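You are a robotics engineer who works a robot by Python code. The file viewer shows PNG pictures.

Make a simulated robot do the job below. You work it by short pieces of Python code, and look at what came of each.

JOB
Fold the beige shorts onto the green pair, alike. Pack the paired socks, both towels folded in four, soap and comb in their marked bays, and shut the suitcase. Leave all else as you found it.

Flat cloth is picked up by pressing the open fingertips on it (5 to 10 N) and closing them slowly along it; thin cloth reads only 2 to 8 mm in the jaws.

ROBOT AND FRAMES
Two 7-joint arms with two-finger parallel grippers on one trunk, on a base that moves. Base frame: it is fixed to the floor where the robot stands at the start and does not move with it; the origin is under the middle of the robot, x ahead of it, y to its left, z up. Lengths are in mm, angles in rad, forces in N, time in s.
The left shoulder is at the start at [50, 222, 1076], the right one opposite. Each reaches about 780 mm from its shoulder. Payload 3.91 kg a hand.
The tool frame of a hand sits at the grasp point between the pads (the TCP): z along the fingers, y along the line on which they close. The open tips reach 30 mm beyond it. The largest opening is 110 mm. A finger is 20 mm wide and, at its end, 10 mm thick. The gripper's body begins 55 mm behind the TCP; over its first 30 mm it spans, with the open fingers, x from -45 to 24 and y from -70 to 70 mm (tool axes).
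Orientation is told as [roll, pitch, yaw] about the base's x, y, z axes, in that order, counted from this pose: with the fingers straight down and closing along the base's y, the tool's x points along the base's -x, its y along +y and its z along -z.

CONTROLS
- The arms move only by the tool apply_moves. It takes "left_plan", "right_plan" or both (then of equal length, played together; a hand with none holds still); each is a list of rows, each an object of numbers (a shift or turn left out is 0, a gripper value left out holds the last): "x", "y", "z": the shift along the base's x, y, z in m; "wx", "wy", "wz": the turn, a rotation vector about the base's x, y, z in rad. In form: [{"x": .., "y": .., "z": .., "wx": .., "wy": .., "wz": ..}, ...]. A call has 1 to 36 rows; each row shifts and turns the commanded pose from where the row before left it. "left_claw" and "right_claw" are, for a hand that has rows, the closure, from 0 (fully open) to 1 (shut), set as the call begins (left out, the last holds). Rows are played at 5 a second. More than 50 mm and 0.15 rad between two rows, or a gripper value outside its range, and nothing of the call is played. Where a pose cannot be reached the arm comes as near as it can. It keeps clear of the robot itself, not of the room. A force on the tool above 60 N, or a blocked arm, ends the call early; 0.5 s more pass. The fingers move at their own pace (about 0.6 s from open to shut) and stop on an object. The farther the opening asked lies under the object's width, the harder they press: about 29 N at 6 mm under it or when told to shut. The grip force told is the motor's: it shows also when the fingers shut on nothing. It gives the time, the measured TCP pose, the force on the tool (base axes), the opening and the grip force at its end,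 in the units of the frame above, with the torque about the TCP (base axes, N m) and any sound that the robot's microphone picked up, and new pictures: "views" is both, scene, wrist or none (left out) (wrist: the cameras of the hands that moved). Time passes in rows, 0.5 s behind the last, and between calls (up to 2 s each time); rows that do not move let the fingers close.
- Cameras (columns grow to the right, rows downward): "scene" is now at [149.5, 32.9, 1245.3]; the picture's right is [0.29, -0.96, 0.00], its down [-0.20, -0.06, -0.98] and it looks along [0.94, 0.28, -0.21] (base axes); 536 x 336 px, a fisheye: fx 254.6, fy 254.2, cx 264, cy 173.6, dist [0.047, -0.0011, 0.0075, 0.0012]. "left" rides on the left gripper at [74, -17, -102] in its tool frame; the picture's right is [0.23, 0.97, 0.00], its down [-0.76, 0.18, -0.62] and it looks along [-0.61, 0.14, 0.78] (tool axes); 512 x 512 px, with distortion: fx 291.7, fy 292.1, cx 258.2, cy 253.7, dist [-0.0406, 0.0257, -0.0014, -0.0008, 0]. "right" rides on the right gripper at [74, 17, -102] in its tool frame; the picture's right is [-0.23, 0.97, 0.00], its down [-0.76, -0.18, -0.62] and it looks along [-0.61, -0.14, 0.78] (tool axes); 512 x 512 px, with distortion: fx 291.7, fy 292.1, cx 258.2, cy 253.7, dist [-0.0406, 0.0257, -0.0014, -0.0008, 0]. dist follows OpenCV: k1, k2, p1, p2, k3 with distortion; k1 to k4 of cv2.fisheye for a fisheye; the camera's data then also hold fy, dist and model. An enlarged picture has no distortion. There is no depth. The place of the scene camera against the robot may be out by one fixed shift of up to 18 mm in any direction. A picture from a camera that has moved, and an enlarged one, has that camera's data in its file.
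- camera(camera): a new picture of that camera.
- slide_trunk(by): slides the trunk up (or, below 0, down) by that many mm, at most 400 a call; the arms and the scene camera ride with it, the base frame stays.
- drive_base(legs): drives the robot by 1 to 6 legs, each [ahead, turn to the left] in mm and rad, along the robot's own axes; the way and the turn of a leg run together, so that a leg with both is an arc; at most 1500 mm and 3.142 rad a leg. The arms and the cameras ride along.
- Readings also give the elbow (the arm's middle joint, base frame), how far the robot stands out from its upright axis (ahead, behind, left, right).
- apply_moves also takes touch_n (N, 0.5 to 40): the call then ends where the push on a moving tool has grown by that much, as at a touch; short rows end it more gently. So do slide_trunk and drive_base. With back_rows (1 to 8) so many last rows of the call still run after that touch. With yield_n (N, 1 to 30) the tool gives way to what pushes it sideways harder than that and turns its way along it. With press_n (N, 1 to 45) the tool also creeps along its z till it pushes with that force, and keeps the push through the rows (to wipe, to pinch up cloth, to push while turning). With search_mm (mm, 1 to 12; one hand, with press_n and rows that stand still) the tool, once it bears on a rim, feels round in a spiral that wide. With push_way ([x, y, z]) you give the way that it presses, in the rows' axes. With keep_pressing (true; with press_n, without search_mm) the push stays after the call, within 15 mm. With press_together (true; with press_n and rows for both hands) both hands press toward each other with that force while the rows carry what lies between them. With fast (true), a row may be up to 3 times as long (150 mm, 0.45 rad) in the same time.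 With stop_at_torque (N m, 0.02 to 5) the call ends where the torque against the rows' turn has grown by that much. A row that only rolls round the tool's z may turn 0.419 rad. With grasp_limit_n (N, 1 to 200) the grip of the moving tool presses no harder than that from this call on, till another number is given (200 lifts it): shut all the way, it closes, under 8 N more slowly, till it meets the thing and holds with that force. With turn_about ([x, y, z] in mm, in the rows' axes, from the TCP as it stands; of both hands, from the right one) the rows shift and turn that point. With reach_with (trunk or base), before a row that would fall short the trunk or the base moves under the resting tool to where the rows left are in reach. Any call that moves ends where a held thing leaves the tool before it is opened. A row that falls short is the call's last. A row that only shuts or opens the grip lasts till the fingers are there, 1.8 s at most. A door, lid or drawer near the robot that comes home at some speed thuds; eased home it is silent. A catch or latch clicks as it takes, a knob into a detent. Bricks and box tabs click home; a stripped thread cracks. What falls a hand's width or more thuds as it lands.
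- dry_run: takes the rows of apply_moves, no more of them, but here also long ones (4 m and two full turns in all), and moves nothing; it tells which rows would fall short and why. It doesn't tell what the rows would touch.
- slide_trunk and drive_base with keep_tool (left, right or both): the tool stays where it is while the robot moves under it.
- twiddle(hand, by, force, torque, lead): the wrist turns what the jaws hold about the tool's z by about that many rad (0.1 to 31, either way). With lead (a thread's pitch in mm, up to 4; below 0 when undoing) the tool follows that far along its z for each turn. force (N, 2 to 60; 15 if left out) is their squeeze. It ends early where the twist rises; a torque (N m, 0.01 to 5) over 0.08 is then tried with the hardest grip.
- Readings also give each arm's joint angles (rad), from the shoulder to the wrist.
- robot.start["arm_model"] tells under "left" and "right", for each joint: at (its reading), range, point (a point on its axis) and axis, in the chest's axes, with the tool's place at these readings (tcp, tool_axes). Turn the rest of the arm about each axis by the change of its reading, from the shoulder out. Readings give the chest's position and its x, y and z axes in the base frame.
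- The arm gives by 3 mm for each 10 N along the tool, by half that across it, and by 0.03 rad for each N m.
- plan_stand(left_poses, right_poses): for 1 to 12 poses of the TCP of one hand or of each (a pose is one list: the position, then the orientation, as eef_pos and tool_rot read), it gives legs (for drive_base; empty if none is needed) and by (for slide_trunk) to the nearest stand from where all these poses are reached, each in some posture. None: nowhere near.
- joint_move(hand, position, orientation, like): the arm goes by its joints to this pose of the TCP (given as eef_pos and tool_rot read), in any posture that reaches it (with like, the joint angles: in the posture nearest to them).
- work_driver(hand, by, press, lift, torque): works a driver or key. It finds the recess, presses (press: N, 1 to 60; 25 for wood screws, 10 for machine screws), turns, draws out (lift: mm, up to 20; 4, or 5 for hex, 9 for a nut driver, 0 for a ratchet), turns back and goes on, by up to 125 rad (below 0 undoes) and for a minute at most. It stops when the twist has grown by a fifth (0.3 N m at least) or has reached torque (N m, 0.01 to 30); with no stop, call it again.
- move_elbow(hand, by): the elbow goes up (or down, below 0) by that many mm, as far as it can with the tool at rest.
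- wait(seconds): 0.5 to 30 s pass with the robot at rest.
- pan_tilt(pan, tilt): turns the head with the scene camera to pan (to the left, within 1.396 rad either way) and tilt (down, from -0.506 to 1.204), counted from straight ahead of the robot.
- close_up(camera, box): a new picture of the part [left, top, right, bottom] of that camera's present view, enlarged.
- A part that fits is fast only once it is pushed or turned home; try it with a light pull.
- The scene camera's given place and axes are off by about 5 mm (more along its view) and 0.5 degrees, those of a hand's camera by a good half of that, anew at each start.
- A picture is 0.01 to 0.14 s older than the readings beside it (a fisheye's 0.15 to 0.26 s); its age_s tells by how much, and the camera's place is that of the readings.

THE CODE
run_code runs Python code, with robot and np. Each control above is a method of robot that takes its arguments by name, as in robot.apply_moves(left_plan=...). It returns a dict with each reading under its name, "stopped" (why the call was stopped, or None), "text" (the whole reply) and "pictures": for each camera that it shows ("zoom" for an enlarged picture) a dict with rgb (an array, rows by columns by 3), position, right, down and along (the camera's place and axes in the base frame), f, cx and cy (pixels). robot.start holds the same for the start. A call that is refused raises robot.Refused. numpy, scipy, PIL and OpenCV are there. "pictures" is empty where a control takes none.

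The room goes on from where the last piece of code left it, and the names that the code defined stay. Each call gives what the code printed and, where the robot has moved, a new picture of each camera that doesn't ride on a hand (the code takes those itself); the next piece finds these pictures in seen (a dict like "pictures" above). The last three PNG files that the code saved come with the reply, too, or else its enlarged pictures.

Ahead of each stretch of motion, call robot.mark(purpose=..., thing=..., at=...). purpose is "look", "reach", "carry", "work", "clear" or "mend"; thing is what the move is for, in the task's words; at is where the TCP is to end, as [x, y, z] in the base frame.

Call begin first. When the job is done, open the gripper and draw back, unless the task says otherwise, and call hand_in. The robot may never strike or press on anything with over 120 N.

Request:
begin()

```text
The code runs in /workdir/runs/start0.
time_s: 0.0
left_eef_pos: [301.2, 448.4, 1262.3]
left_tool_rot: [0.002, 0.0, -0.002]
left_ft_force: [0.0, 0.0, 0.0]
left_wrist_torque: [0.0, 0.0, 0.0]
left_width: 110.0
left_grasp_force: 0.0
left_joint angles: [2.499, -0.124, 1.484, 1.201, 0.709, 2.011, 1.813]
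left_elbow: [227.0, 205.0, 1315.0]
right_eef_pos: [279.1, 9.6, 1245.3]
right_tool_rot: [0.002, 0.0, -0.002]
right_ft_force: [0.0, 0.0, 0.0]
right_wrist_torque: [0.0, 0.0, 0.0]
right_width: 110.0
right_grasp_force: 0.0
right_joint angles: [2.405, 0.136, -1.323, 1.332, -0.766, 2.011, -1.644]
right_elbow: [246.0, -243.0, 1299.0]
trunk travel left (down, up): [-318.0, 165.0]
robot x, y, heading: [-1.3, -1.9, -0.003]
stands out: [350.0, 290.0, 520.0, 310.0]
chest position: [-0.0, 0.1, 1075.7]
chest axes: [[1.0, 0.0, 0.0], [0.0, 1.0, 0.0], [0.0, 0.0, 1.0]]
head pan, tilt: [0.291, 0.211]
at 0 s; pictures: scene
```

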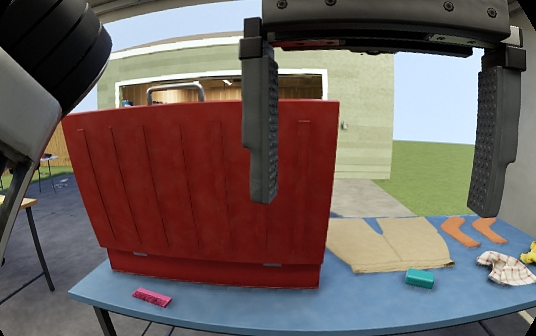

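```python
import numpy as np, cv2
from PIL import Image
print({k:v for k,v in robot.start.items() if k not in ('pictures','text')})
for c in ['left','right']:
    r=robot.camera(camera=c)
    p=r['pictures'][c]
    print({k:v for k,v in p.items() if k!='rgb'})
    Image.fromarray(p['rgb']).save(f'{c}.png')
p=robot.start['pictures']['scene']
print({k:v for k,v in p.items() if k!='rgb'})
```

```text
{'stopped': None, 'time_s': 0.0, 'left_eef_pos': [301.2, 448.4, 1262.3], 'left_tool_rot': [0.002, 0.0, -0.002], 'left_ft_force': [0.0, 0.0, 0.0], 'left_wrist_torque': [0.0, 0.0, 0.0], 'left_width': 110.0, 'left_grasp_force': 0.0, 'left_joint angles': [2.499, -0.124, 1.484, 1.201, 0.709, 2.011, 1.813], 'left_elbow': [227.0, 205.0, 1315.0], 'right_eef_pos': [279.1, 9.6, 1245.3], 'right_tool_rot': [0.002, 0.0, -0.002], 'right_ft_force': [0.0, 0.0, 0.0], 'right_wrist_torque': [0.0, 0.0, 0.0], 'right_width': 110.0, 'right_grasp_force': 0.0, 'right_joint angles': [2.405, 0.136, -1.323, 1.332, -0.766, 2.011, -1.644], 'right_elbow': [246.0, -243.0, 1299.0], 'trunk travel left (down, up)': [-318.0, 165.0], 'robot x, y, heading': [-1.3, -1.9, -0.003], 'stands out': [350.0, 290.0, 520.0, 310.0], 'chest position': [-0.0, 0.1, 1075.7], 'chest axes': [[1.0, 0.0, 0.0], [0.0, 1.0, 0.0], [0.0, 0.0, 1.0]], 'head pan, tilt': [0.291, 0.211], 'arm_model': {'left': {'at': [2.49914, -0.12479, 1.48353, 1.20096, 0.70825, 2.01114, 1.81305], 'range': [[-1.15192, 2.96706], [-0.40143, 2.56563], [-2.56563, 2.56563], [0.03491, 2.51327], [-2.86234, 2.86234], [-2.00713, 2.00713], [-3.00197, 3.00197]], 'point': [[50.0, 157.8, 0.0], [50.0, 222.2, 0.0], [103.1, 211.1, 70.9], [227.0, 205.0, 239.4], [258.3, 276.3, 292.6], [301.2, 448.0, 376.5], [301.2, 448.1, 321.5]], 'axis': [[0.0, -1.0, 0.0], [-0.8006, 0.0, 0.5992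], [-0.5945, 0.1244, -0.7944], [-0.804, -0.0865, 0.5882], [-0.2191, -0.8766, -0.4284], [-0.9702, 0.2422, 0.0005], [0.0, -0.0024, 1.0]], 'slides': [False, False, False, False, False, False, False], 'tcp': [301.2, 448.4, 186.5], 'tool_axes': [[-1.0, 0.0024, 0.0], [0.0024, 1.0, 0.0024], [0.0, 0.0024, -1.0]]}, 'right': {'at': [2.40437, 0.13544, -1.32383, 1.33221, -0.76655, 2.01044, -1.64375], 'range': [[-1.15192, 2.96706], [-0.40143, 2.56563], [-2.56563, 2.56563], [0.03491, 2.51327], [-2.86234, 2.86234], [-2.00713, 2.00713], [-3.00197, 3.00197]], 'point': [[50.0, -157.8, 0.0], [50.0, -222.2, 0.0], [109.5, -234.3, 65.5], [246.4, -243.2, 223.5], [265.9, -167.3, 275.9], [279.1, 9.3, 359.6], [279.1, 9.4, 304.6]], 'axis': [[0.0, -1.0, 0.0], [0.7403, 0.0, -0.6723], [0.6661, -0.1351, 0.7335], [-0.7401, -0.2422, 0.6274], [0.0671, 0.9016, 0.4273], [-0.9973, 0.0741, 0.0003], [-0.0002, 0.0019, -1.0]], 'slides': [False, False, False, False, False, False, False], 'tcp': [279.1, 9.6, 169.6], 'tool_axes': [[-1.0, 0.0012, 0.0002], [0.0012, 1.0, 0.0019], [-0.0002, 0.0019, -1.0]]}}}
{'position': array([ 228.2,  429.4, 1364.4]), 'right': array([-0.2256,  0.9743,  0.0016]), 'down': array([0.7623, 0.1755, 0.6229]), 'along': array([ 0.6067,  0.1417, -0.7822]), 'f': 291.7, 'cx': 258.2, 'cy': 253.7, 'fy': 292.1, 'dist': array([-0.0406,  0.0257, -0.0014, -0.0008,  0.    ]), 'model': 'radial', 'age_s': 0.094}
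{'position': array([ 206.1,   26.1, 1347.1]), 'right': array([2.278e-01, 9.737e-01, 6.000e-04]), 'down': array([ 0.7622, -0.1788,  0.6222]), 'along': array([ 0.606 , -0.1412, -0.7828]), 'f': 291.7, 'cx': 258.2, 'cy': 253.7, 'fy': 292.1, 'dist': array([-0.0406,  0.0257, -0.0014, -0.0008,  0.    ]), 'model': 'radial', 'age_s': 0.107}
{'position': array([ 149.5,   32.9, 1245.3]), 'right': array([ 0.2874, -0.9578,  0.    ]), 'down': array([-0.2009, -0.0603, -0.9777]), 'along': array([ 0.9365,  0.281 , -0.2098]), 'f': 254.6, 'cx': 264.0, 'cy': 173.6, 'fy': 254.2, 'dist': array([ 0.047 , -0.0011,  0.0075,  0.0012]), 'model': 'fisheye', 'age_s': 0.231}
at 0 s; pictures: left.png, right.png
```

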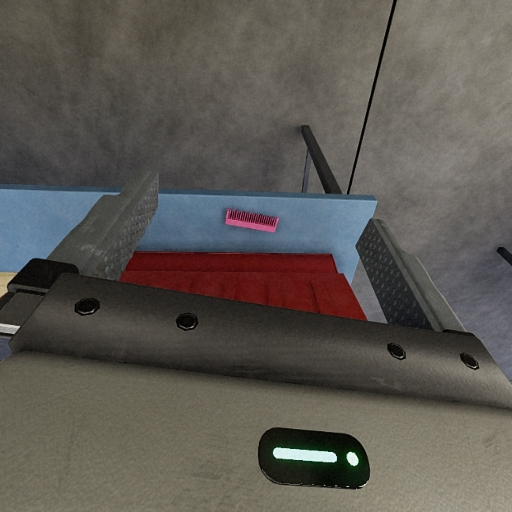

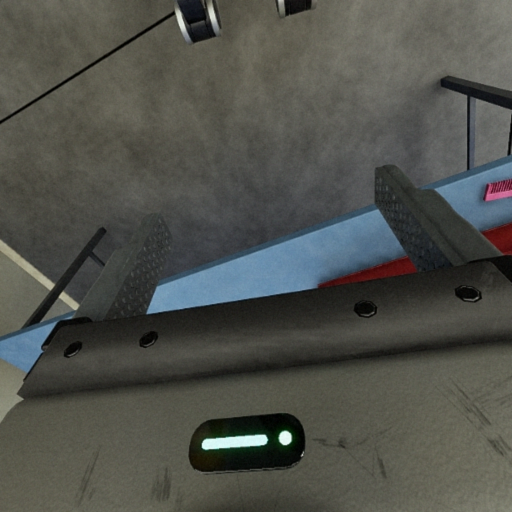

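```python
def save(p,name,scale=1):
    im=Image.fromarray(p['rgb'])
    if scale!=1: im=im.resize((int(im.width*scale),int(im.height*scale)),Image.LANCZOS)
    im.save(name)
def meta(p): return {k:(np.round(v,4).tolist() if isinstance(v,np.ndarray) else v) for k,v in p.items() if k!='rgb'}
P={}
P['s0']=robot.start['pictures']['scene']
robot.mark(purpose='look',thing='the table with the clothes and the suitcase',at=[279,10,1245])
r=robot.pan_tilt(pan=-0.55,tilt=0.45)
P['s1']=r['pictures']['scene']; print(meta(P['s1']))
save(P['s1'],'s1.png',2)
```

```text
{'position': [135.0, -58.1, 1218.3], 'right': [-0.5218, -0.853, 0.0], 'down': [-0.3705, 0.2267, -0.9007], 'along': [0.7684, -0.47, -0.4344], 'f': 254.6, 'cx': 264.0, 'cy': 173.6, 'fy': 254.2, 'dist': [0.047, -0.0011, 0.0075, 0.0012], 'model': 'fisheye', 'age_s': 0.233}
at 2 s; pictures: scene, s1.png
```

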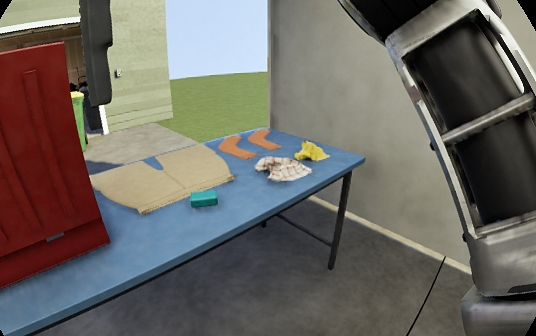

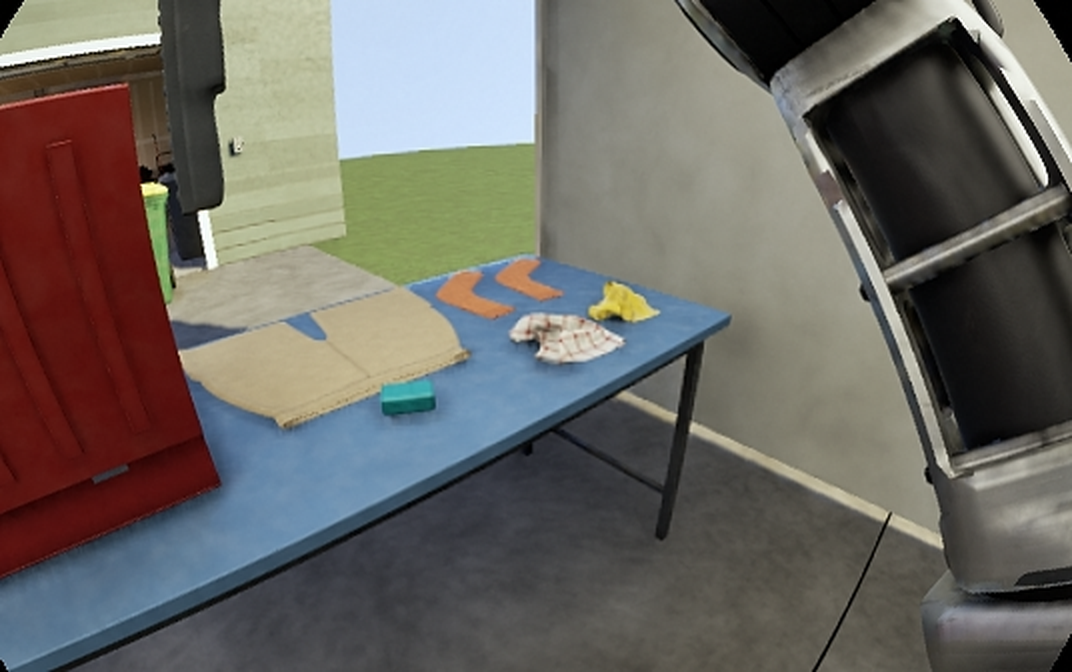

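```python
for i,box in enumerate([[190,110,380,229],[60,130,260,255]]):
    z=robot.close_up(camera='scene',box=box)['pictures']['zoom']; P[f's1z{i}']=z; save(z,f'z{i}.png')
print(meta(z))
r=robot.pan_tilt(pan=1.0,tilt=0.45)
P['s2']=r['pictures']['scene']; print(meta(P['s2']))
save(P['s2'],'s2.png',2)
```

```text
{'position': [135.0, -58.1, 1218.3], 'right': [-0.5218, -0.853, 0.0], 'down': [-0.3705, 0.2267, -0.9007], 'along': [0.7684, -0.47, -0.4344], 'f': 532.3, 'cx': 544.3, 'cy': 215.8, 'age_s': 0.233}
{'position': [100.3, 93.6, 1218.4], 'right': [0.8407, -0.5415, 0.0], 'down': [-0.2348, -0.3646, -0.9011], 'along': [0.4879, 0.7576, -0.4336], 'f': 254.6, 'cx': 264.0, 'cy': 173.6, 'fy': 254.2, 'dist': [0.047, -0.0011, 0.0075, 0.0012], 'model': 'fisheye', 'age_s': 0.232}
at 5 s; pictures: scene, z0.png, z1.png, s2.png
```

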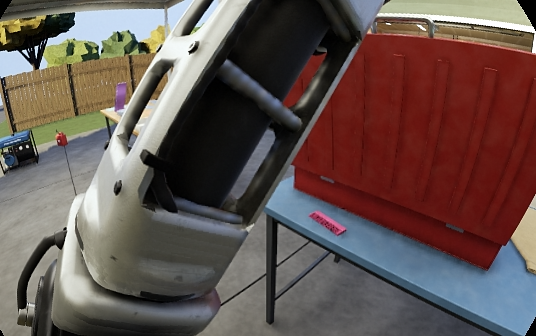

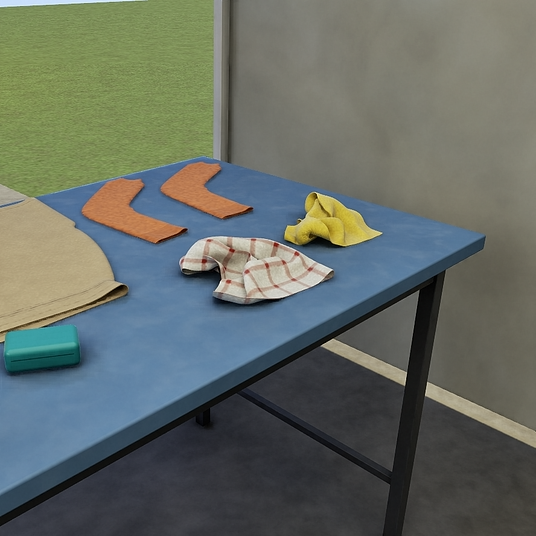

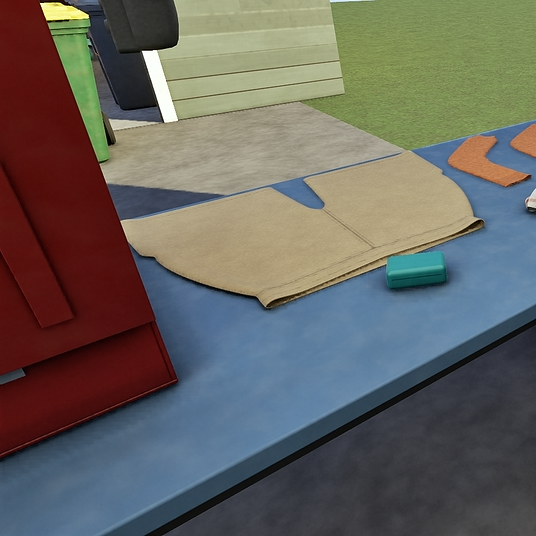

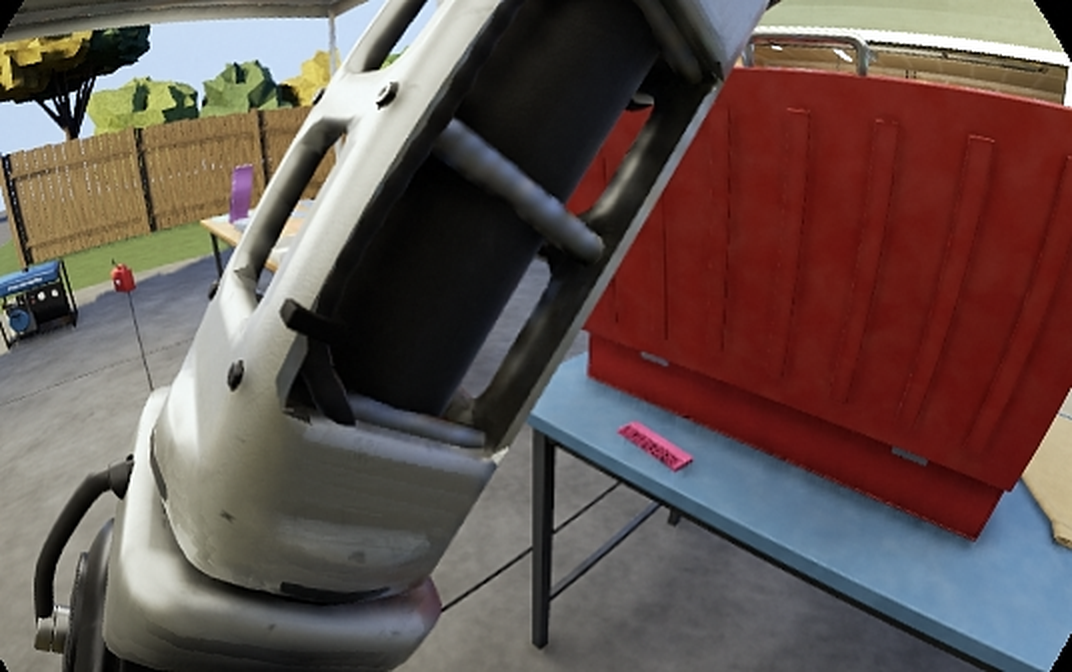

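```python
def ray(p,u,v):
    pt=np.array([[[u,v]]],float)
    K=np.array([[p['f'],0,p['cx']],[0,p.get('fy',p['f']),p['cy']],[0,0,1]])
    m=p.get('model')
    if m=='fisheye': x=cv2.fisheye.undistortPoints(pt,K,np.array(p['dist']))[0,0]
    elif m=='radial': x=cv2.undistortPoints(pt,K,np.array(p['dist']))[0,0]
    else: x=np.array([(u-p['cx'])/p['f'],(v-p['cy'])/p.get('fy',p['f'])])
    d=np.array(p['right'])*x[0]+np.array(p['down'])*x[1]+np.array(p['along'])
    return np.array(p['position'],float),d/np.linalg.norm(d)
def onz(p,u,v,z):
    o,d=ray(p,u,v); return o+d*(z-o[2])/d[2]
def tri(*obs):
    A=np.zeros((3,3));b=np.zeros(3);rs=[]
    for p,u,v in obs:
        o,d=ray(p,u,v);M=np.eye(3)-np.outer(d,d);A+=M;b+=M@o;rs.append((o,M))
    X=np.linalg.solve(A,b)
    return np.round(X,1),[round(float(np.linalg.norm(M@(X-o))),1) for o,M in rs]
def proj(p,X):
    X=np.atleast_2d(np.array(X,float))-np.array(p['position'])
    c=np.stack([X@np.array(p['right']),X@np.array(p['down']),X@np.array(p['along'])],1)
    m=p.get('model'); fy=p.get('fy',p['f'])
    if m=='fisheye':
        rr=np.hypot(c[:,0],c[:,1])+1e-9; th=np.arctan2(rr,c[:,2]); k=p['dist']
        td=th*(1+k[0]*th**2+k[1]*th**4+k[2]*th**6+k[3]*th**8)
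        x=c[:,0]/rr*td;y=c[:,1]/rr*td
    else:
        zz=np.where(c[:,2]>1,c[:,2],np.nan)
        x=c[:,0]/zz;y=c[:,1]/zz
        if m=='radial':
            k1,k2,p1,p2,k3=p['dist'];r2=x*x+y*y;f=1+k1*r2+k2*r2*r2+k3*r2**3
            x,y=x*f+2*p1*x*y+p2*(r2+2*x*x),y*f+p1*(r2+2*y*y)+2*p2*x*y
    return np.stack([p['f']*x+p['cx'],fy*y+p['cy']],1)
for c in ['left','right']:
    P[c+'0']=robot.camera(camera=c)['pictures'][c]
print('table corner NL',tri((P['left0'],376,199),(P['s0'],68,292),(P['s2'],265,208)))
print('comb',tri((P['left0'],251,220),(P['s0'],152,297),(P['s2'],327,223)))
print('case corner R',tri((P['right0'],320,286),(P['s0'],319,289),(P['s1'],110,243),(P['s2'],487,270)))
print('case corner L',tri((P['left0'],331,254),(P['s0'],112,271),(P['s2'],294,187)))
print('leg foot',tri((P['left0'],305,127),(P['right0'],444,81),(P['s2'],270,323)))
```

```text
table corner NL (array([495. , 769.6, 729.2]), [16.3, 28.7, 44.1])
comb (array([590.3, 500. , 763. ]), [6.5, 3.7, 2.9])
case corner R (array([802.6,  59.8, 755.5]), [11.9, 8.7, 10.7, 5.4])
case corner L (array([642. , 726.8, 763.4]), [8.8, 9.2, 2.4])
leg foot (array([548.8, 727.6, -39.3]), [4.2, 17.1, 13.5])
at 5 s; pictures: none, as the robot has not moved
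```

```python
def topdown(p,z,x0,x1,y0,y1,res=2.0,T=None,grid=100,name=None):
    # picture up = +x, left = +y (in frame T: 2D origin+angle), returns image
    xs=np.arange(x1,x0,-res); ys=np.arange(y1,y0,-res)
    Y,X=np.meshgrid(ys,xs)
    pts=np.stack([X.ravel(),Y.ravel(),np.full(X.size,z)],1)
    if T is not None: pts=T(pts)
    uv=proj(p,pts).astype(np.float32).reshape(X.shape+(2,))
    uv=np.nan_to_num(uv,nan=-1)
    im=cv2.remap(p['rgb'],uv[...,0],uv[...,1],cv2.INTER_CUBIC)
    im=np.ascontiguousarray(im)
    if grid:
        ov=im.copy()
        for x in np.arange(np.ceil(x0/grid)*grid,x1,grid):
            r=int(round((x1-x)/res)); cv2.line(ov,(0,r),(im.shape[1],r),(255,255,255),1)
        for y in np.arange(np.ceil(y0/grid)*grid,y1,grid):
            c=int(round((y1-y)/res)); cv2.line(ov,(c,0),(c,im.shape[0]),(255,255,255),1)
        im=cv2.addWeighted(ov,0.3,im,0.7,0)
        for x in np.arange(np.ceil(x0/grid)*grid,x1,grid):
            r=int(round((x1-x)/res)); cv2.putText(im,str(int(x)),(2,r-2),0,0.4,(255,255,0),1)
        for y in np.arange(np.ceil(y0/grid)*grid,y1,grid):
            c=int(round((y1-y)/res)); cv2.putText(im,str(int(y)),(c+2,12),0,0.4,(255,255,0),1)
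    if name: Image.fromarray(im).save(name)
    return im
topdown(P['s1'],755,300,2000,-1400,900,2.5,grid=200,name='t1.png')
topdown(P['s0'],755,300,2000,-1200,1100,2.5,grid=200,name='t0.png')
topdown(P['s2'],0,-1000,3500,-500,4000,5,grid=500,name='t2.png');
```

```text
at 5 s; pictures: t1.png, t0.png, t2.png
```

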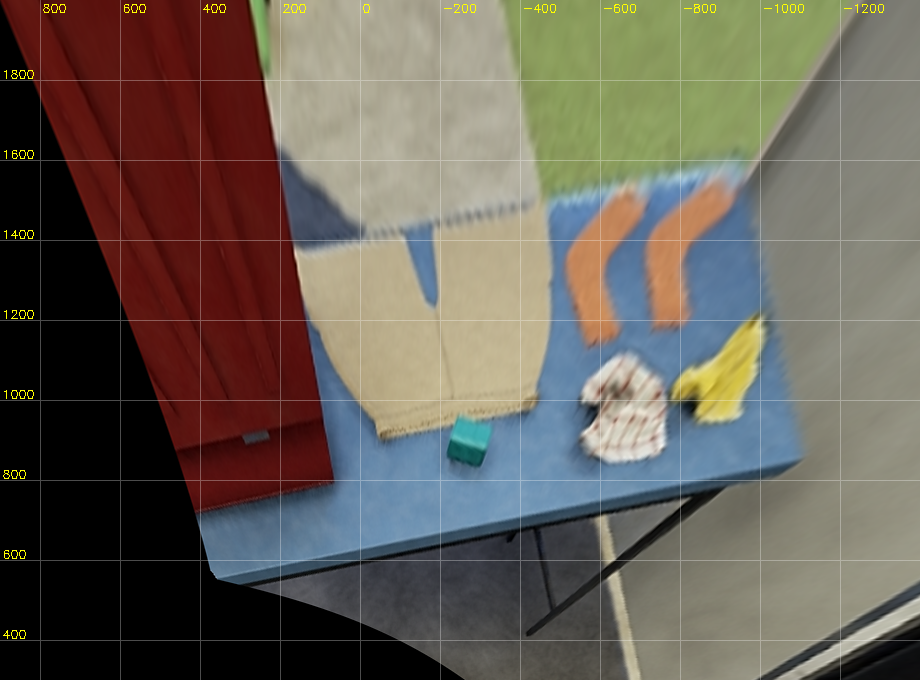

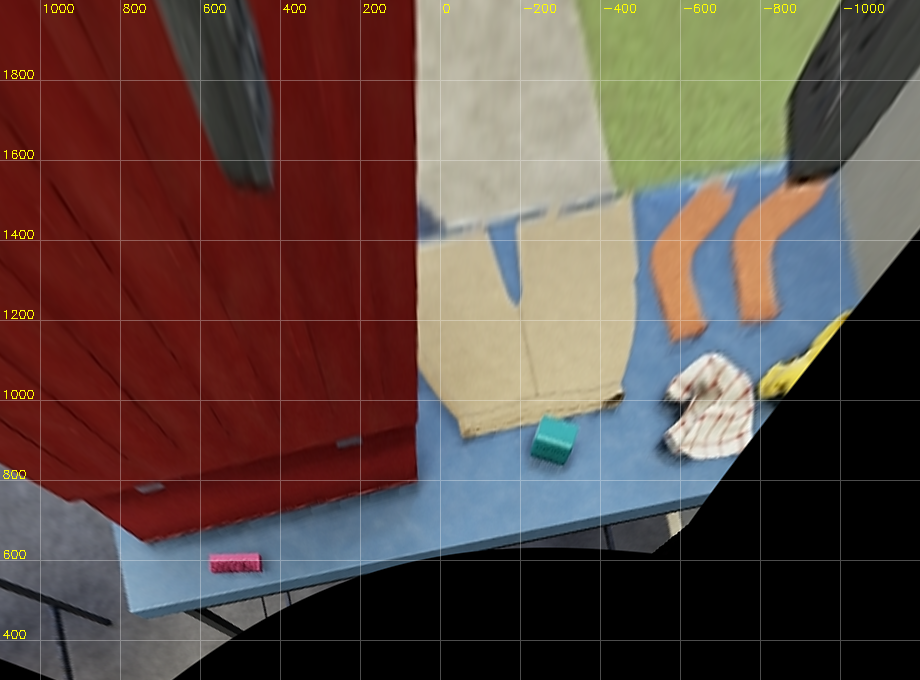

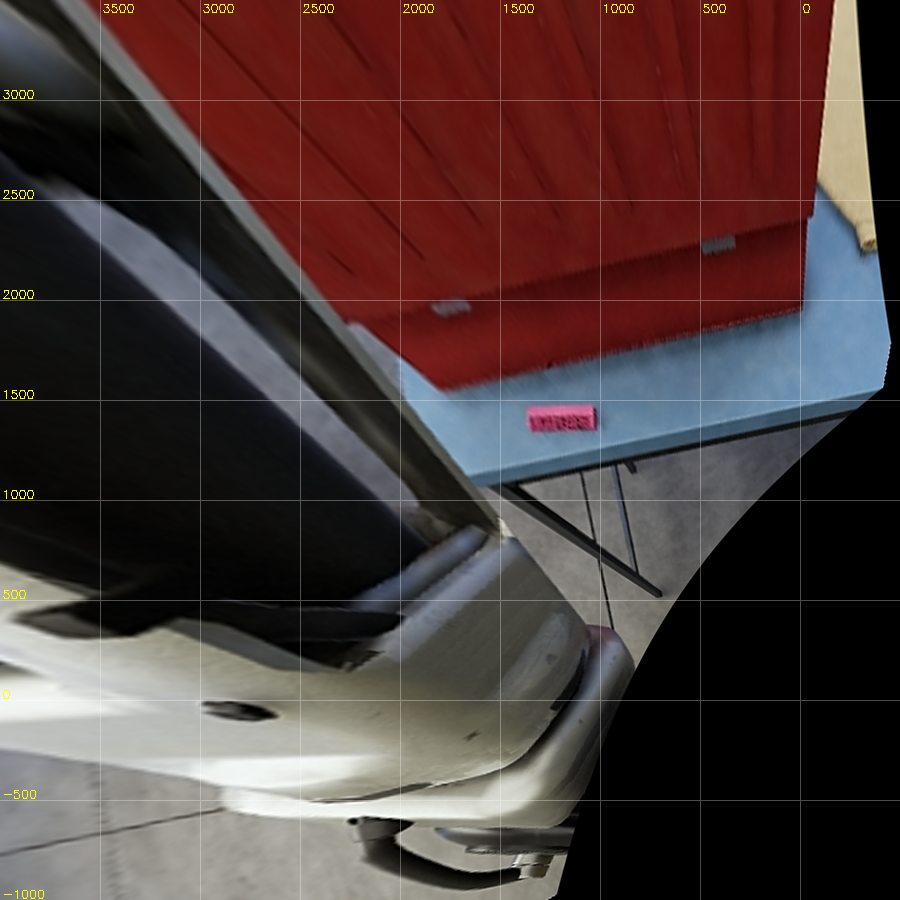

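```python
print('other table leg',onz(P['s0'],52,290,0), 'left cam',onz(P['left0'],500,250,0))
print('other table corner',onz(P['s0'],38,201,750))
print('other table far corner',onz(P['s2'],100,110,750),onz(P['s2'],110,140,0))
print('generator',onz(P['s2'],38,163,0),'can',onz(P['s2'],62,146,0))
print('bin',onz(P['s1'],85,152,0))
print('wall base',onz(P['s1'],310,197,0),onz(P['s1'],468,272,0))
print('lid top R',tri((P['s0'],339,101),(P['s1'],64,42)))
for i,box in enumerate([[0,40,200,165],[340,0,536,122]]):
    z=robot.close_up(camera='scene',box=box)['pictures']['zoom']; P[f's2z{i}']=z; save(z,f'z{i}.png')
topdown(P['s0'],0,-500,4500,-1500,3500,6,grid=500,name='t2.png');
```

```text
other table leg [ 891.84128858 2052.88617784    0.        ] left cam [ 933.1759724  2094.81138134    0.        ]
other table corner [ 970.92685508 2002.77716823  750.        ]
other table far corner [ -97.64722743 3551.05517644  750.        ] [-100.07837908 4893.56431386    0.        ]
generator [-1382.95431061  4531.21162798     0.        ] can [-1069.42128729  5282.95670585     0.        ]
bin [4497.41566943  681.93690097    0.        ]
wall base [ 1635.79847591 -1479.80767173     0.        ] [  188.03974712 -1766.01890394     0.        ]
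lid top R (array([ 667.8,   34.3, 1284.5]), [0.8, 0.8])
at 5 s; pictures: z0.png, z1.png, t2.png
```

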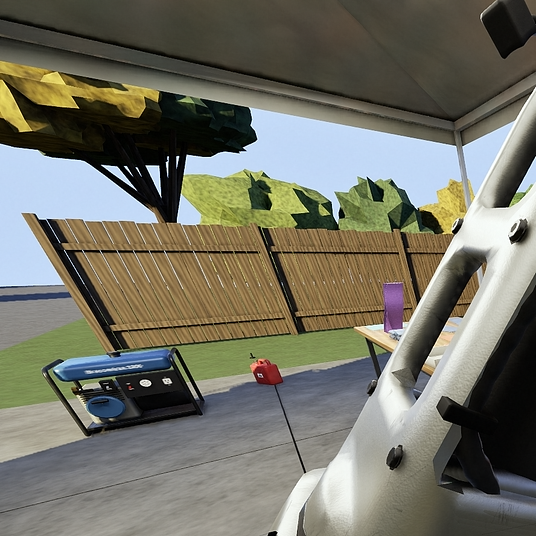

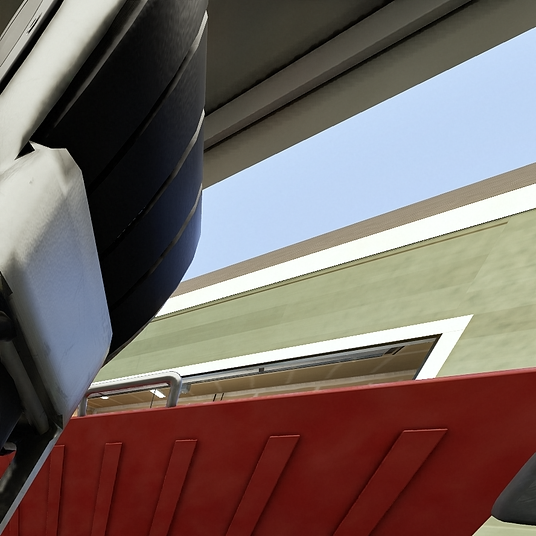

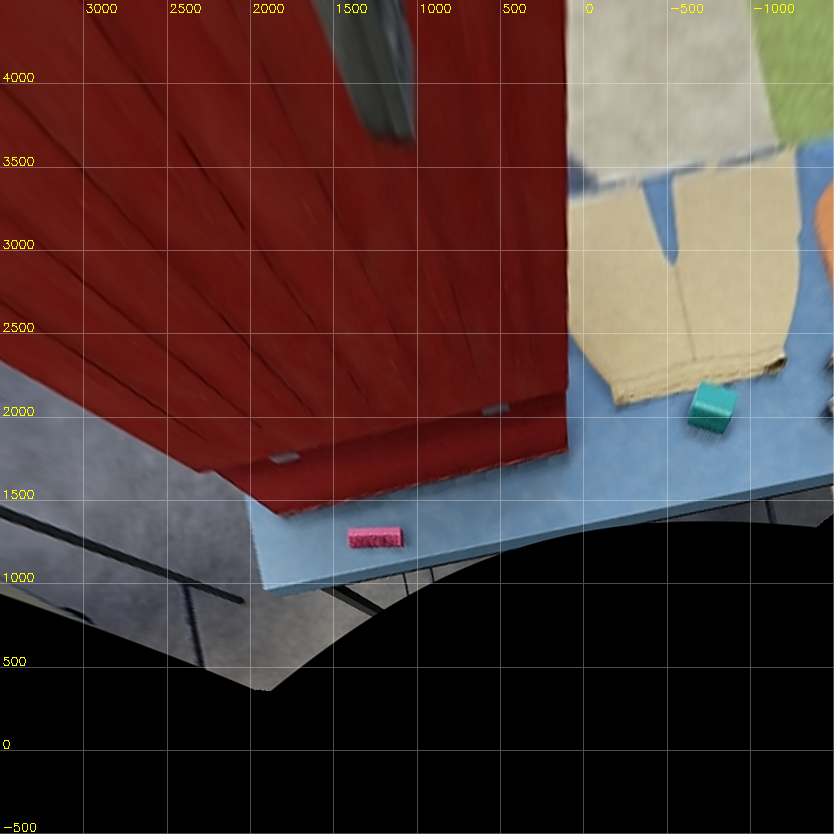

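```python
from scipy.spatial.transform import Rotation as Rot
from scipy.optimize import least_squares
print('casters',onz(P['right0'],198,35,40),onz(P['right0'],294,10,40))
AM=robot.start['arm_model']
def fk(hand,q):
    m=AM[hand]; R=np.eye(3); t=np.zeros(3); pts=[]
    for i in range(7):
        a=R@np.array(m['axis'][i]); p=R@np.array(m['point'][i])+t; pts.append(p)
        Ri=Rot.from_rotvec(a/np.linalg.norm(a)*(q[i]-m['at'][i])).as_matrix()
        R=Ri@R; t=Ri@(t-p)+p
    return R@np.array(m['tcp'])+t, R@np.array(m['tool_axes']).T, np.array(pts)
R0=np.diag([-1.,1,-1])
def rpy2R(rpy): return Rot.from_euler('xyz',rpy).as_matrix()@R0
def R2rpy(R): return Rot.from_matrix(R@R0.T).as_euler('xyz')
for h in ['left','right']:
    print(h,np.round(fk(h,np.zeros(7))[0]),np.round(fk(h,np.zeros(7))[1],2),np.round(fk(h,np.zeros(7))[2]))
r=robot.dry_run(left_plan=[dict(x=-0.05,y=-0.15,z=-0.35)],right_plan=[dict(x=-0.03,y=-0.3,z=-0.33)])
print(r['text'])
z=robot.close_up(camera='right',box=[100,0,400,200])['pictures']['zoom']; save(z,'z0.png')
```

```text
casters [ 186.40225919 -191.60791345   40.        ] [196.58063281 157.50967446  40.        ]
left [  50.  222. -776.] [[-1. -0. -0.]
 [-0.  1. -0.]
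 [ 0. -0. -1.]] [[  50.  158.    0.]
 [  50.  222.    0.]
 [  50.  222.  -89.]
 [  70.  222. -298.]
 [  50.  222. -390.]
 [  50.  222. -586.]
 [  50.  222. -641.]]
right [  50. -222. -776.] [[-1. -0. -0.]
 [-0.  1. -0.]
 [ 0. -0. -1.]] [[  50. -158.    0.]
 [  50. -222.    0.]
 [  50. -222.  -89.]
 [  70. -222. -298.]
 [  50. -222. -390.]
 [  50. -222. -586.]
 [  50. -222. -641.]]
left hand would fall short: row 1 (row 1: the arm would meet the robot's body; short by 276.0 mm and 0.0 rad; the last pose is in reach with the trunk moved by -50.0 mm; with reach_with the robot looks for a place from which the rows are in reach)
right hand would fall short: row 1 (row 1: joint 4 at its end (1 is at the shoulder); short by 61.0 mm and 0.0 rad; the last pose is in reach with the trunk moved by -50.0 mm; with reach_with the robot looks for a place from which the rows are in reach)
at 5 s; pictures: scene, z0.png
```

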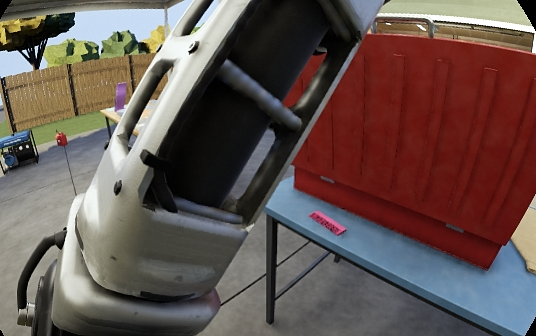

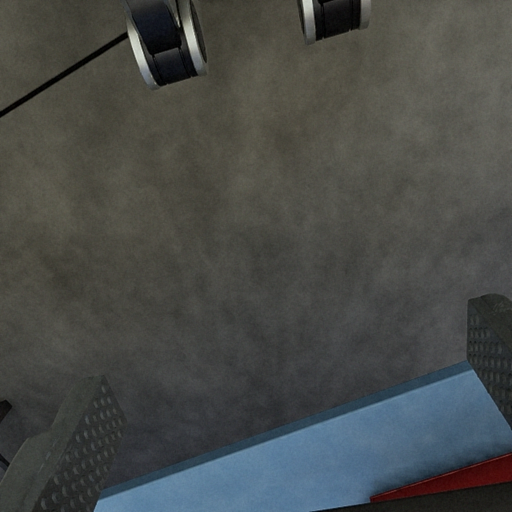

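```python
def ik(hand,pos_c,R,q0,elbow=None,w=0.02):
    rng=np.array(AM[hand]['range'])
    def f(q):
        p,Rq,pts=fk(hand,q)
        e=[(p-pos_c),200*Rot.from_matrix(Rq@R.T).as_rotvec()]
        if elbow is not None: e.append(w*(pts[3]-elbow))
        else: e.append(0.5*(q-q0))
        return np.concatenate(e)
    s=least_squares(f,np.clip(q0,rng[:,0]+1e-3,rng[:,1]-1e-3),bounds=(rng[:,0],rng[:,1]))
    p,Rq,pts=fk(hand,s.x)
    return s.x,np.linalg.norm(p-pos_c),pts
for h,sg in [('left',1),('right',-1)]:
  for pos,pit,el in [([440,250,-120],-0.7,[150,330,-250]),([420,260,-100],-0.5,[150,380,-200]),([500,150,-316],0,[250,400,-120])]:
    pos=np.array(pos)*[1,sg,1]; el=np.array(el)*[1,sg,1]
    q,e,pts=ik(h,pos,rpy2R([0,pit,0]),np.array([0.5,0.5,0.3*sg,1.8,0,1.0,0]),el)
    print(h,pos,pit,np.round(q,2),round(e,1),np.round(pts[3]),np.round(pts[5]))
print(rpy2R([0,-0.7,0]))
```

```text
left [ 440  250 -120] -0.7 [ 0.55  0.52 -0.14  2.32  0.54 -2.01  0.49] 0.1 [ 202.  368. -211.] [318. 250.  25.]
left [ 420  260 -100] -0.5 [ 0.81  0.84 -0.37  2.25  1.02 -2.01  0.81] 0.1 [ 211.  440. -126.] [329. 260.  67.]
left [ 500  150 -316] 0 [ 1.09  0.51 -1.25  1.41 -1.99  1.57 -2.31] 0.0 [ 292.  350. -119.] [ 500.  150. -126.]
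right [ 440 -250 -120] -0.7 [ 0.55  0.52 -0.14  2.32  0.54 -2.01  0.49] 0.1 [ 202. -368. -211.] [ 318. -250.   25.]
right [ 420 -260 -100] -0.5 [-1.15  1.92  1.37  2.25  1.37 -1.37  1.05] 0.0 [ 162. -495.   45.] [ 329. -260.   67.]
right [ 500 -150 -316] 0 [ 1.09  0.51 -1.25  1.41 -1.99  1.57 -2.31] 0.0 [ 292. -350. -119.] [ 500. -150. -126.]
[[-0.76484219  0.          0.64421769]
 [ 0.          1.          0.        ]
 [-0.64421769  0.         -0.76484219]]
at 5 s; pictures: none, as the robot has not moved
```

```python
def show(r,keys=None):
    out=[]
    for k in (keys or ['stopped','left_eef_pos','left_tool_rot','left_ft_force','left_width','left_elbow','left_joint angles','right_eef_pos','right_tool_rot','right_ft_force','right_width','right_elbow','right_joint angles','robot x, y, heading','chest position','stands out']):
        if k in r: out.append(f'{k}: {r[k]}')
    print('\n'.join(out))
S=dict(robot.start)
def upd(r):
    for k,v in r.items():
        if k not in ('pictures','text'): S[k]=v
    return r
def Rz(a): return Rot.from_euler('z',a).as_matrix()
def body2base(p):
    x,y,h=S['robot x, y, heading']; return Rz(h)@np.array(p,float)+[x,y,0]
robot.mark(purpose='reach',thing='the open side of the suitcase, round the table',at=[1600,300,1100])
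r=upd(robot.drive_base(legs=[[0,1.773]])); print(r['text'])
h=S['robot x, y, heading'][2]
for hand,sg in [('right',-1),('left',1)]:
    pos=np.array([450,240*sg,-110.]); R=rpy2R([0,-0.9,0])
    q,e,pts=ik(hand,pos,R,np.array([0.5,0.4,-0.1,2.2,0.4,-1.8,0.4]),np.array([180,320*sg,-250]))
    print(hand,np.round(q,2),e,pts[3])
    try:
        r=upd(robot.joint_move(hand=hand,position=body2base(pos+[0,0,S['chest position'][2]]).tolist(),orientation=[0,-0.9,h],like=q.tolist()))
        show(r)
    except robot.Refused as ex: print('refused',ex)
```

```text
time_s: 9.2
left_eef_pos: [-498.5, 206.8, 1262.0]
left_tool_rot: [0.002, 0.0, 1.766]
left_ft_force: [0.0, -1.4, -2.0]
left_wrist_torque: [0.0, -0.03, 0.14]
left_width: 110.0
left_grasp_force: 0.1
left_joint angles: [2.498, -0.127, 1.482, 1.204, 0.709, 2.011, 1.812]
left_elbow: [-245.0, 183.0, 1315.0]
right_eef_pos: [-64.4, 271.7, 1245.3]
right_tool_rot: [0.002, 0.0, 1.768]
right_ft_force: [-2.0, -0.9, -0.5]
right_wrist_torque: [0.17, -0.15, 0.16]
right_width: 110.0
right_grasp_force: 0.0
right_joint angles: [2.403, 0.134, -1.323, 1.332, -0.768, 2.011, -1.644]
right_elbow: [190.0, 290.0, 1299.0]
trunk travel left (down, up): [-318.0, 165.0]
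robot x, y, heading: [-1.8, 1.1, 1.773]
stands out: [350.0, 290.0, 520.0, 310.0]
chest position: [-0.0, 0.1, 1075.7]
chest axes: [[-0.1967, 0.9805, 0.0], [-0.9805, -0.1967, 0.0], [0.0, 0.0, 1.0]]
head pan, tilt: [0.998, 0.449]
right [ 0.44  0.34 -0.07  2.39  0.28 -1.88  0.31] 0.004967735631633166 [ 188.56370327 -319.19523582 -245.68075452]
stopped: None
left_eef_pos: [-498.4, 207.1, 1262.0]
left_tool_rot: [0.002, 0.0, 1.766]
left_ft_force: [0.4, 0.2, -1.1]
left_width: 110.0
left_elbow: [-245.0, 183.0, 1315.0]
left_joint angles: [2.498, -0.126, 1.482, 1.204, 0.709, 2.011, 1.812]
right_eef_pos: [143.5, 490.1, 965.4]
right_tool_rot: [0.0, -0.897, 1.773]
right_ft_force: [-2.0, 1.7, -1.0]
right_width: 110.0
right_elbow: [426.0, 266.0, 969.0]
right_joint angles: [0.777, 1.023, -0.641, 2.382, 0.656, -1.527, 0.983]
robot x, y, heading: [-1.8, 1.1, 1.773]
chest position: [-0.0, 0.1, 1075.6]
stands out: [480.0, 290.0, 520.0, 540.0]
left [ 0.44  0.34 -0.07  2.39  0.28 -1.88  0.31] 0.004924315985611918 [ 188.46555932  319.18899213 -245.67495308]
stopped: None
left_eef_pos: [-327.2, 394.4, 965.6]
left_tool_rot: [0.0, -0.901, 1.775]
left_ft_force: [0.7, 1.5, 0.2]
left_width: 110.0
left_elbow: [-498.0, 75.0, 970.0]
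left_joint angles: [0.75, 1.042, -0.611, 2.388, 0.66, -1.518, 0.981]
right_eef_pos: [143.2, 490.1, 965.7]
right_tool_rot: [-0.002, -0.897, 1.775]
right_ft_force: [-2.2, 1.3, -1.0]
right_width: 110.0
right_elbow: [426.0, 266.0, 969.0]
right_joint angles: [0.778, 1.023, -0.641, 2.382, 0.656, -1.529, 0.983]
robot x, y, heading: [-1.8, 1.1, 1.773]
chest position: [-0.0, 0.2, 1075.8]
stands out: [480.0, 290.0, 540.0, 540.0]
at 21 s; pictures: scene
```

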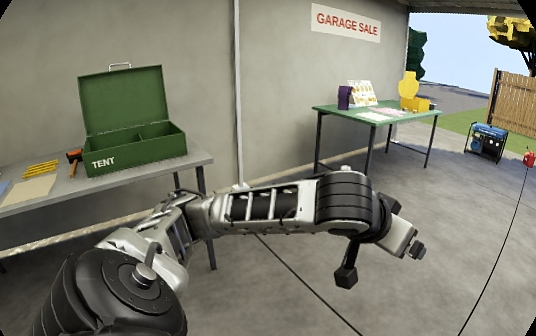

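```python
P['s3']=seen['scene']
robot.mark(purpose='look',thing='the way round the table',at=S['right_eef_pos'])
r=upd(robot.pan_tilt(pan=-0.45,tilt=0.5))
P['s4']=r['pictures']['scene']; save(P['s4'],'s4.png',2)
topdown(P['s4'],755,-1000,2500,0,3500,4,grid=500,name='t2.png');
```

```text
at 23 s; pictures: scene, s4.png, t2.png
```

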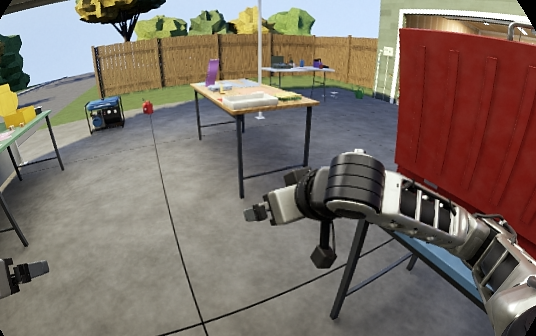

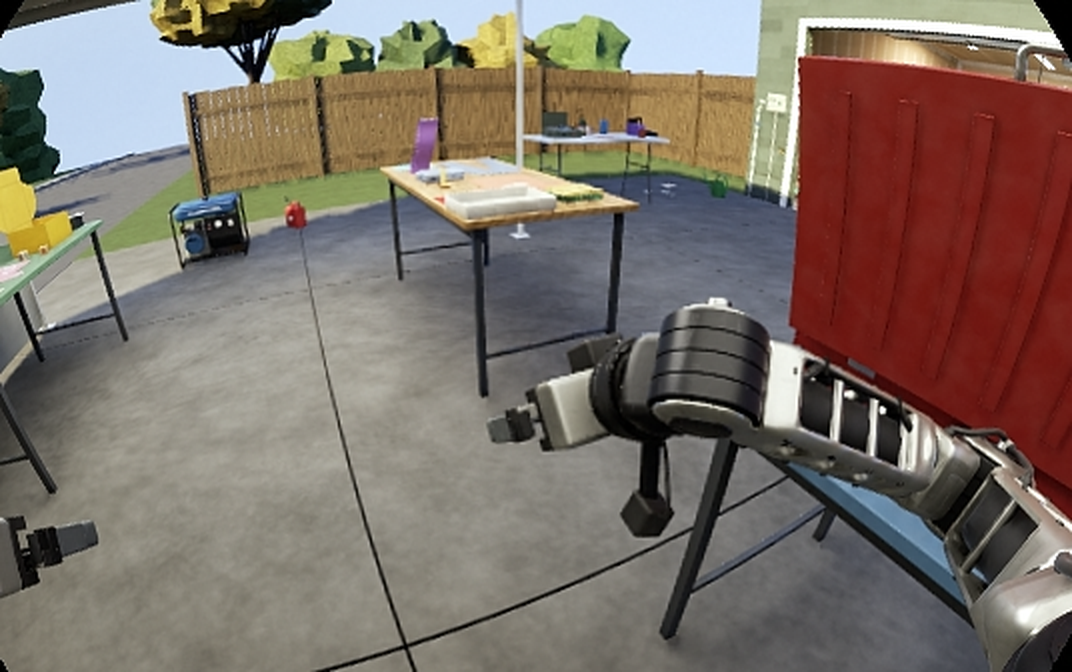

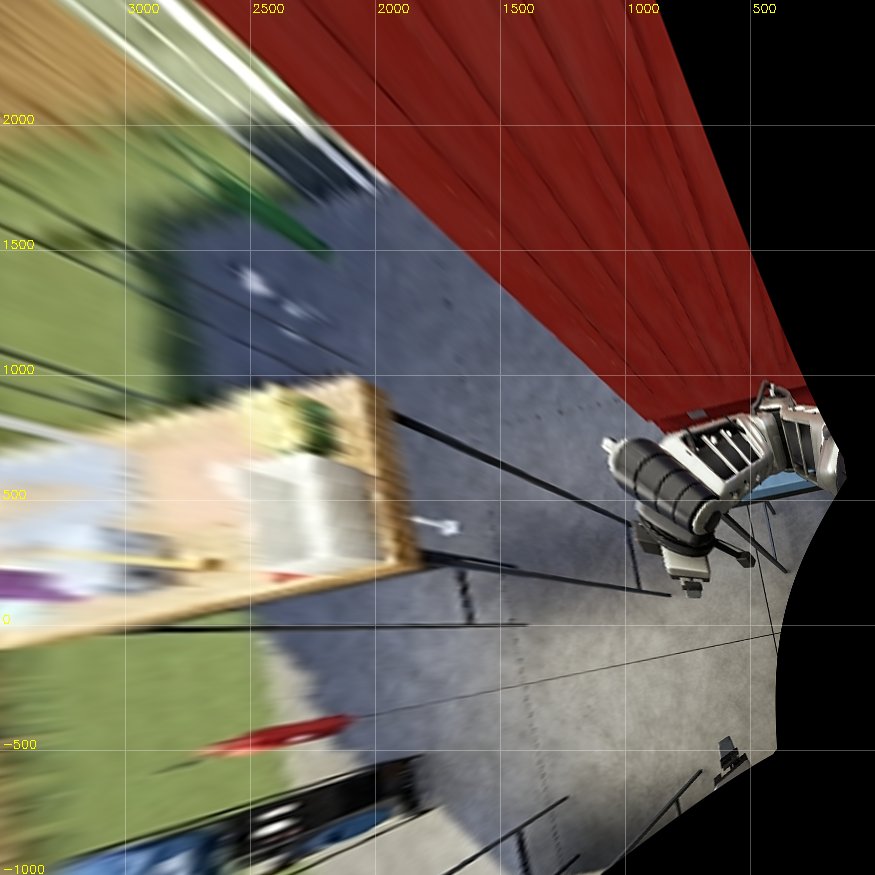

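```python
robot.mark(purpose='reach',thing='the open side of the suitcase, round the table',at=[1500,1400,1115])
r=upd(robot.slide_trunk(by=150))
r=upd(robot.drive_base(legs=[[666,0],[1005,-1.571],[700,0]])); show(r,['stopped','robot x, y, heading','chest position','stands out'])
P['s5']=r['pictures']['scene']; save(P['s5'],'s5.png',2)
```

```text
stopped: None
robot x, y, heading: [1063.1, 1514.2, 0.192]
chest position: [1062.7, 1517.0, 1225.1]
stands out: [480.0, 290.0, 540.0, 540.0]
at 37 s; pictures: scene, s5.png
```

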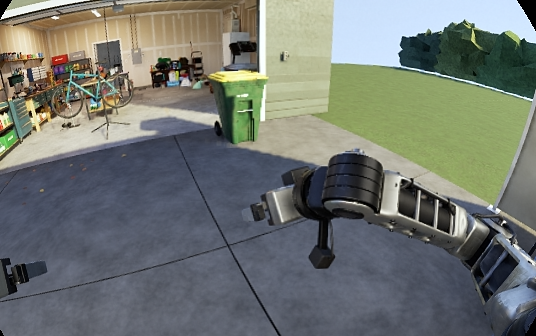

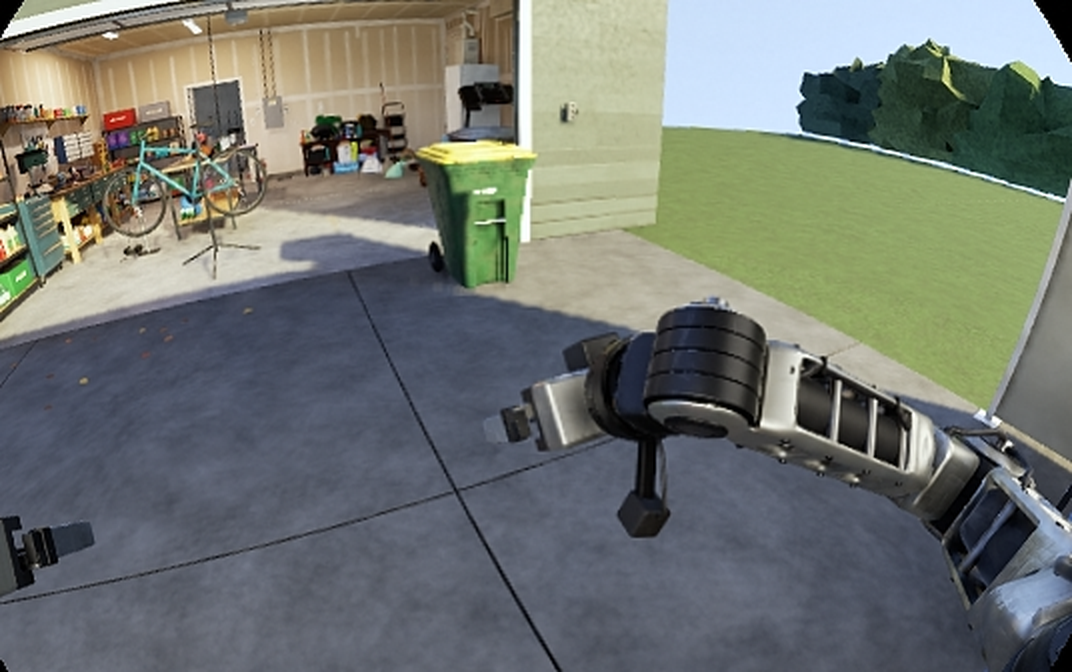

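```python
robot.mark(purpose='look',thing='the inside of the suitcase',at=S['right_eef_pos'])
r=upd(robot.pan_tilt(pan=-1.39,tilt=0.5))
P['s6']=r['pictures']['scene']; save(P['s6'],'s6.png',2)
```

```text
at 39 s; pictures: scene, s6.png
```

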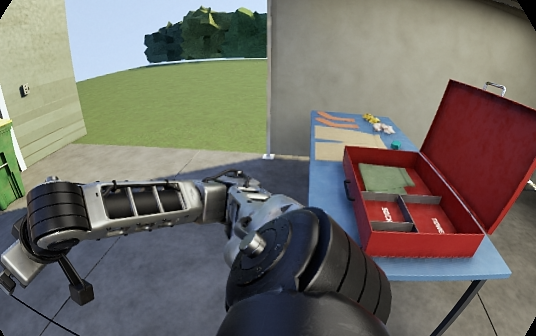

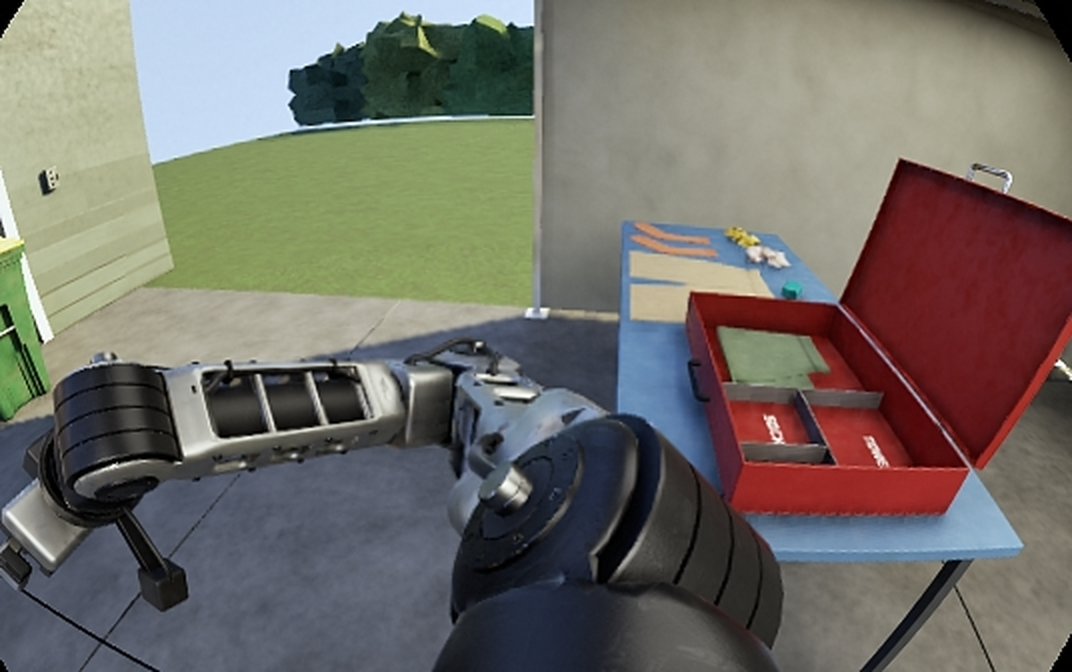

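```python
for i,box in enumerate([[335,125,495,285],[345,140,425,220],[305,90,415,170]]):
    z=robot.close_up(camera='scene',box=box)['pictures']['zoom']; P[f's6z{i}']=z; save(z,f'z{i}.png',1.6)
print('corner',tri((P['s0'],112,271),(P['s2'],294,187),(P['s6'],473,257)))
print('table corner',tri((P['s0'],68,292),(P['s6'],511,272)))
print('table far right',tri((P['s1'],267,128),(P['s6'],312,111)))
print('table near right',tri((P['s1'],366,158),(P['s6'],388,117)))
print('lid top',tri((P['s0'],339,101),(P['s6'],450,79)))
print('soap',tri((P['s1'],204,195),(P['s6'],396,144)))
```

```text
corner (array([628.3, 715.8, 770.1]), [4.4, 4.9, 0.9])
table corner (array([465.5, 756.8, 761.7]), [1.8, 1.8])
table far right (array([1586.9, -970.8,  744.8]), [1.5, 1.5])
table near right (array([  848.1, -1107.4,   754.9]), [4.7, 4.7])
lid top (array([ 690.2,   34.2, 1286.8]), [0.2, 0.2])
soap (array([ 859.9, -264.7,  787.2]), [0.7, 0.7])
at 39 s; pictures: z0.png, z1.png, z2.png
```

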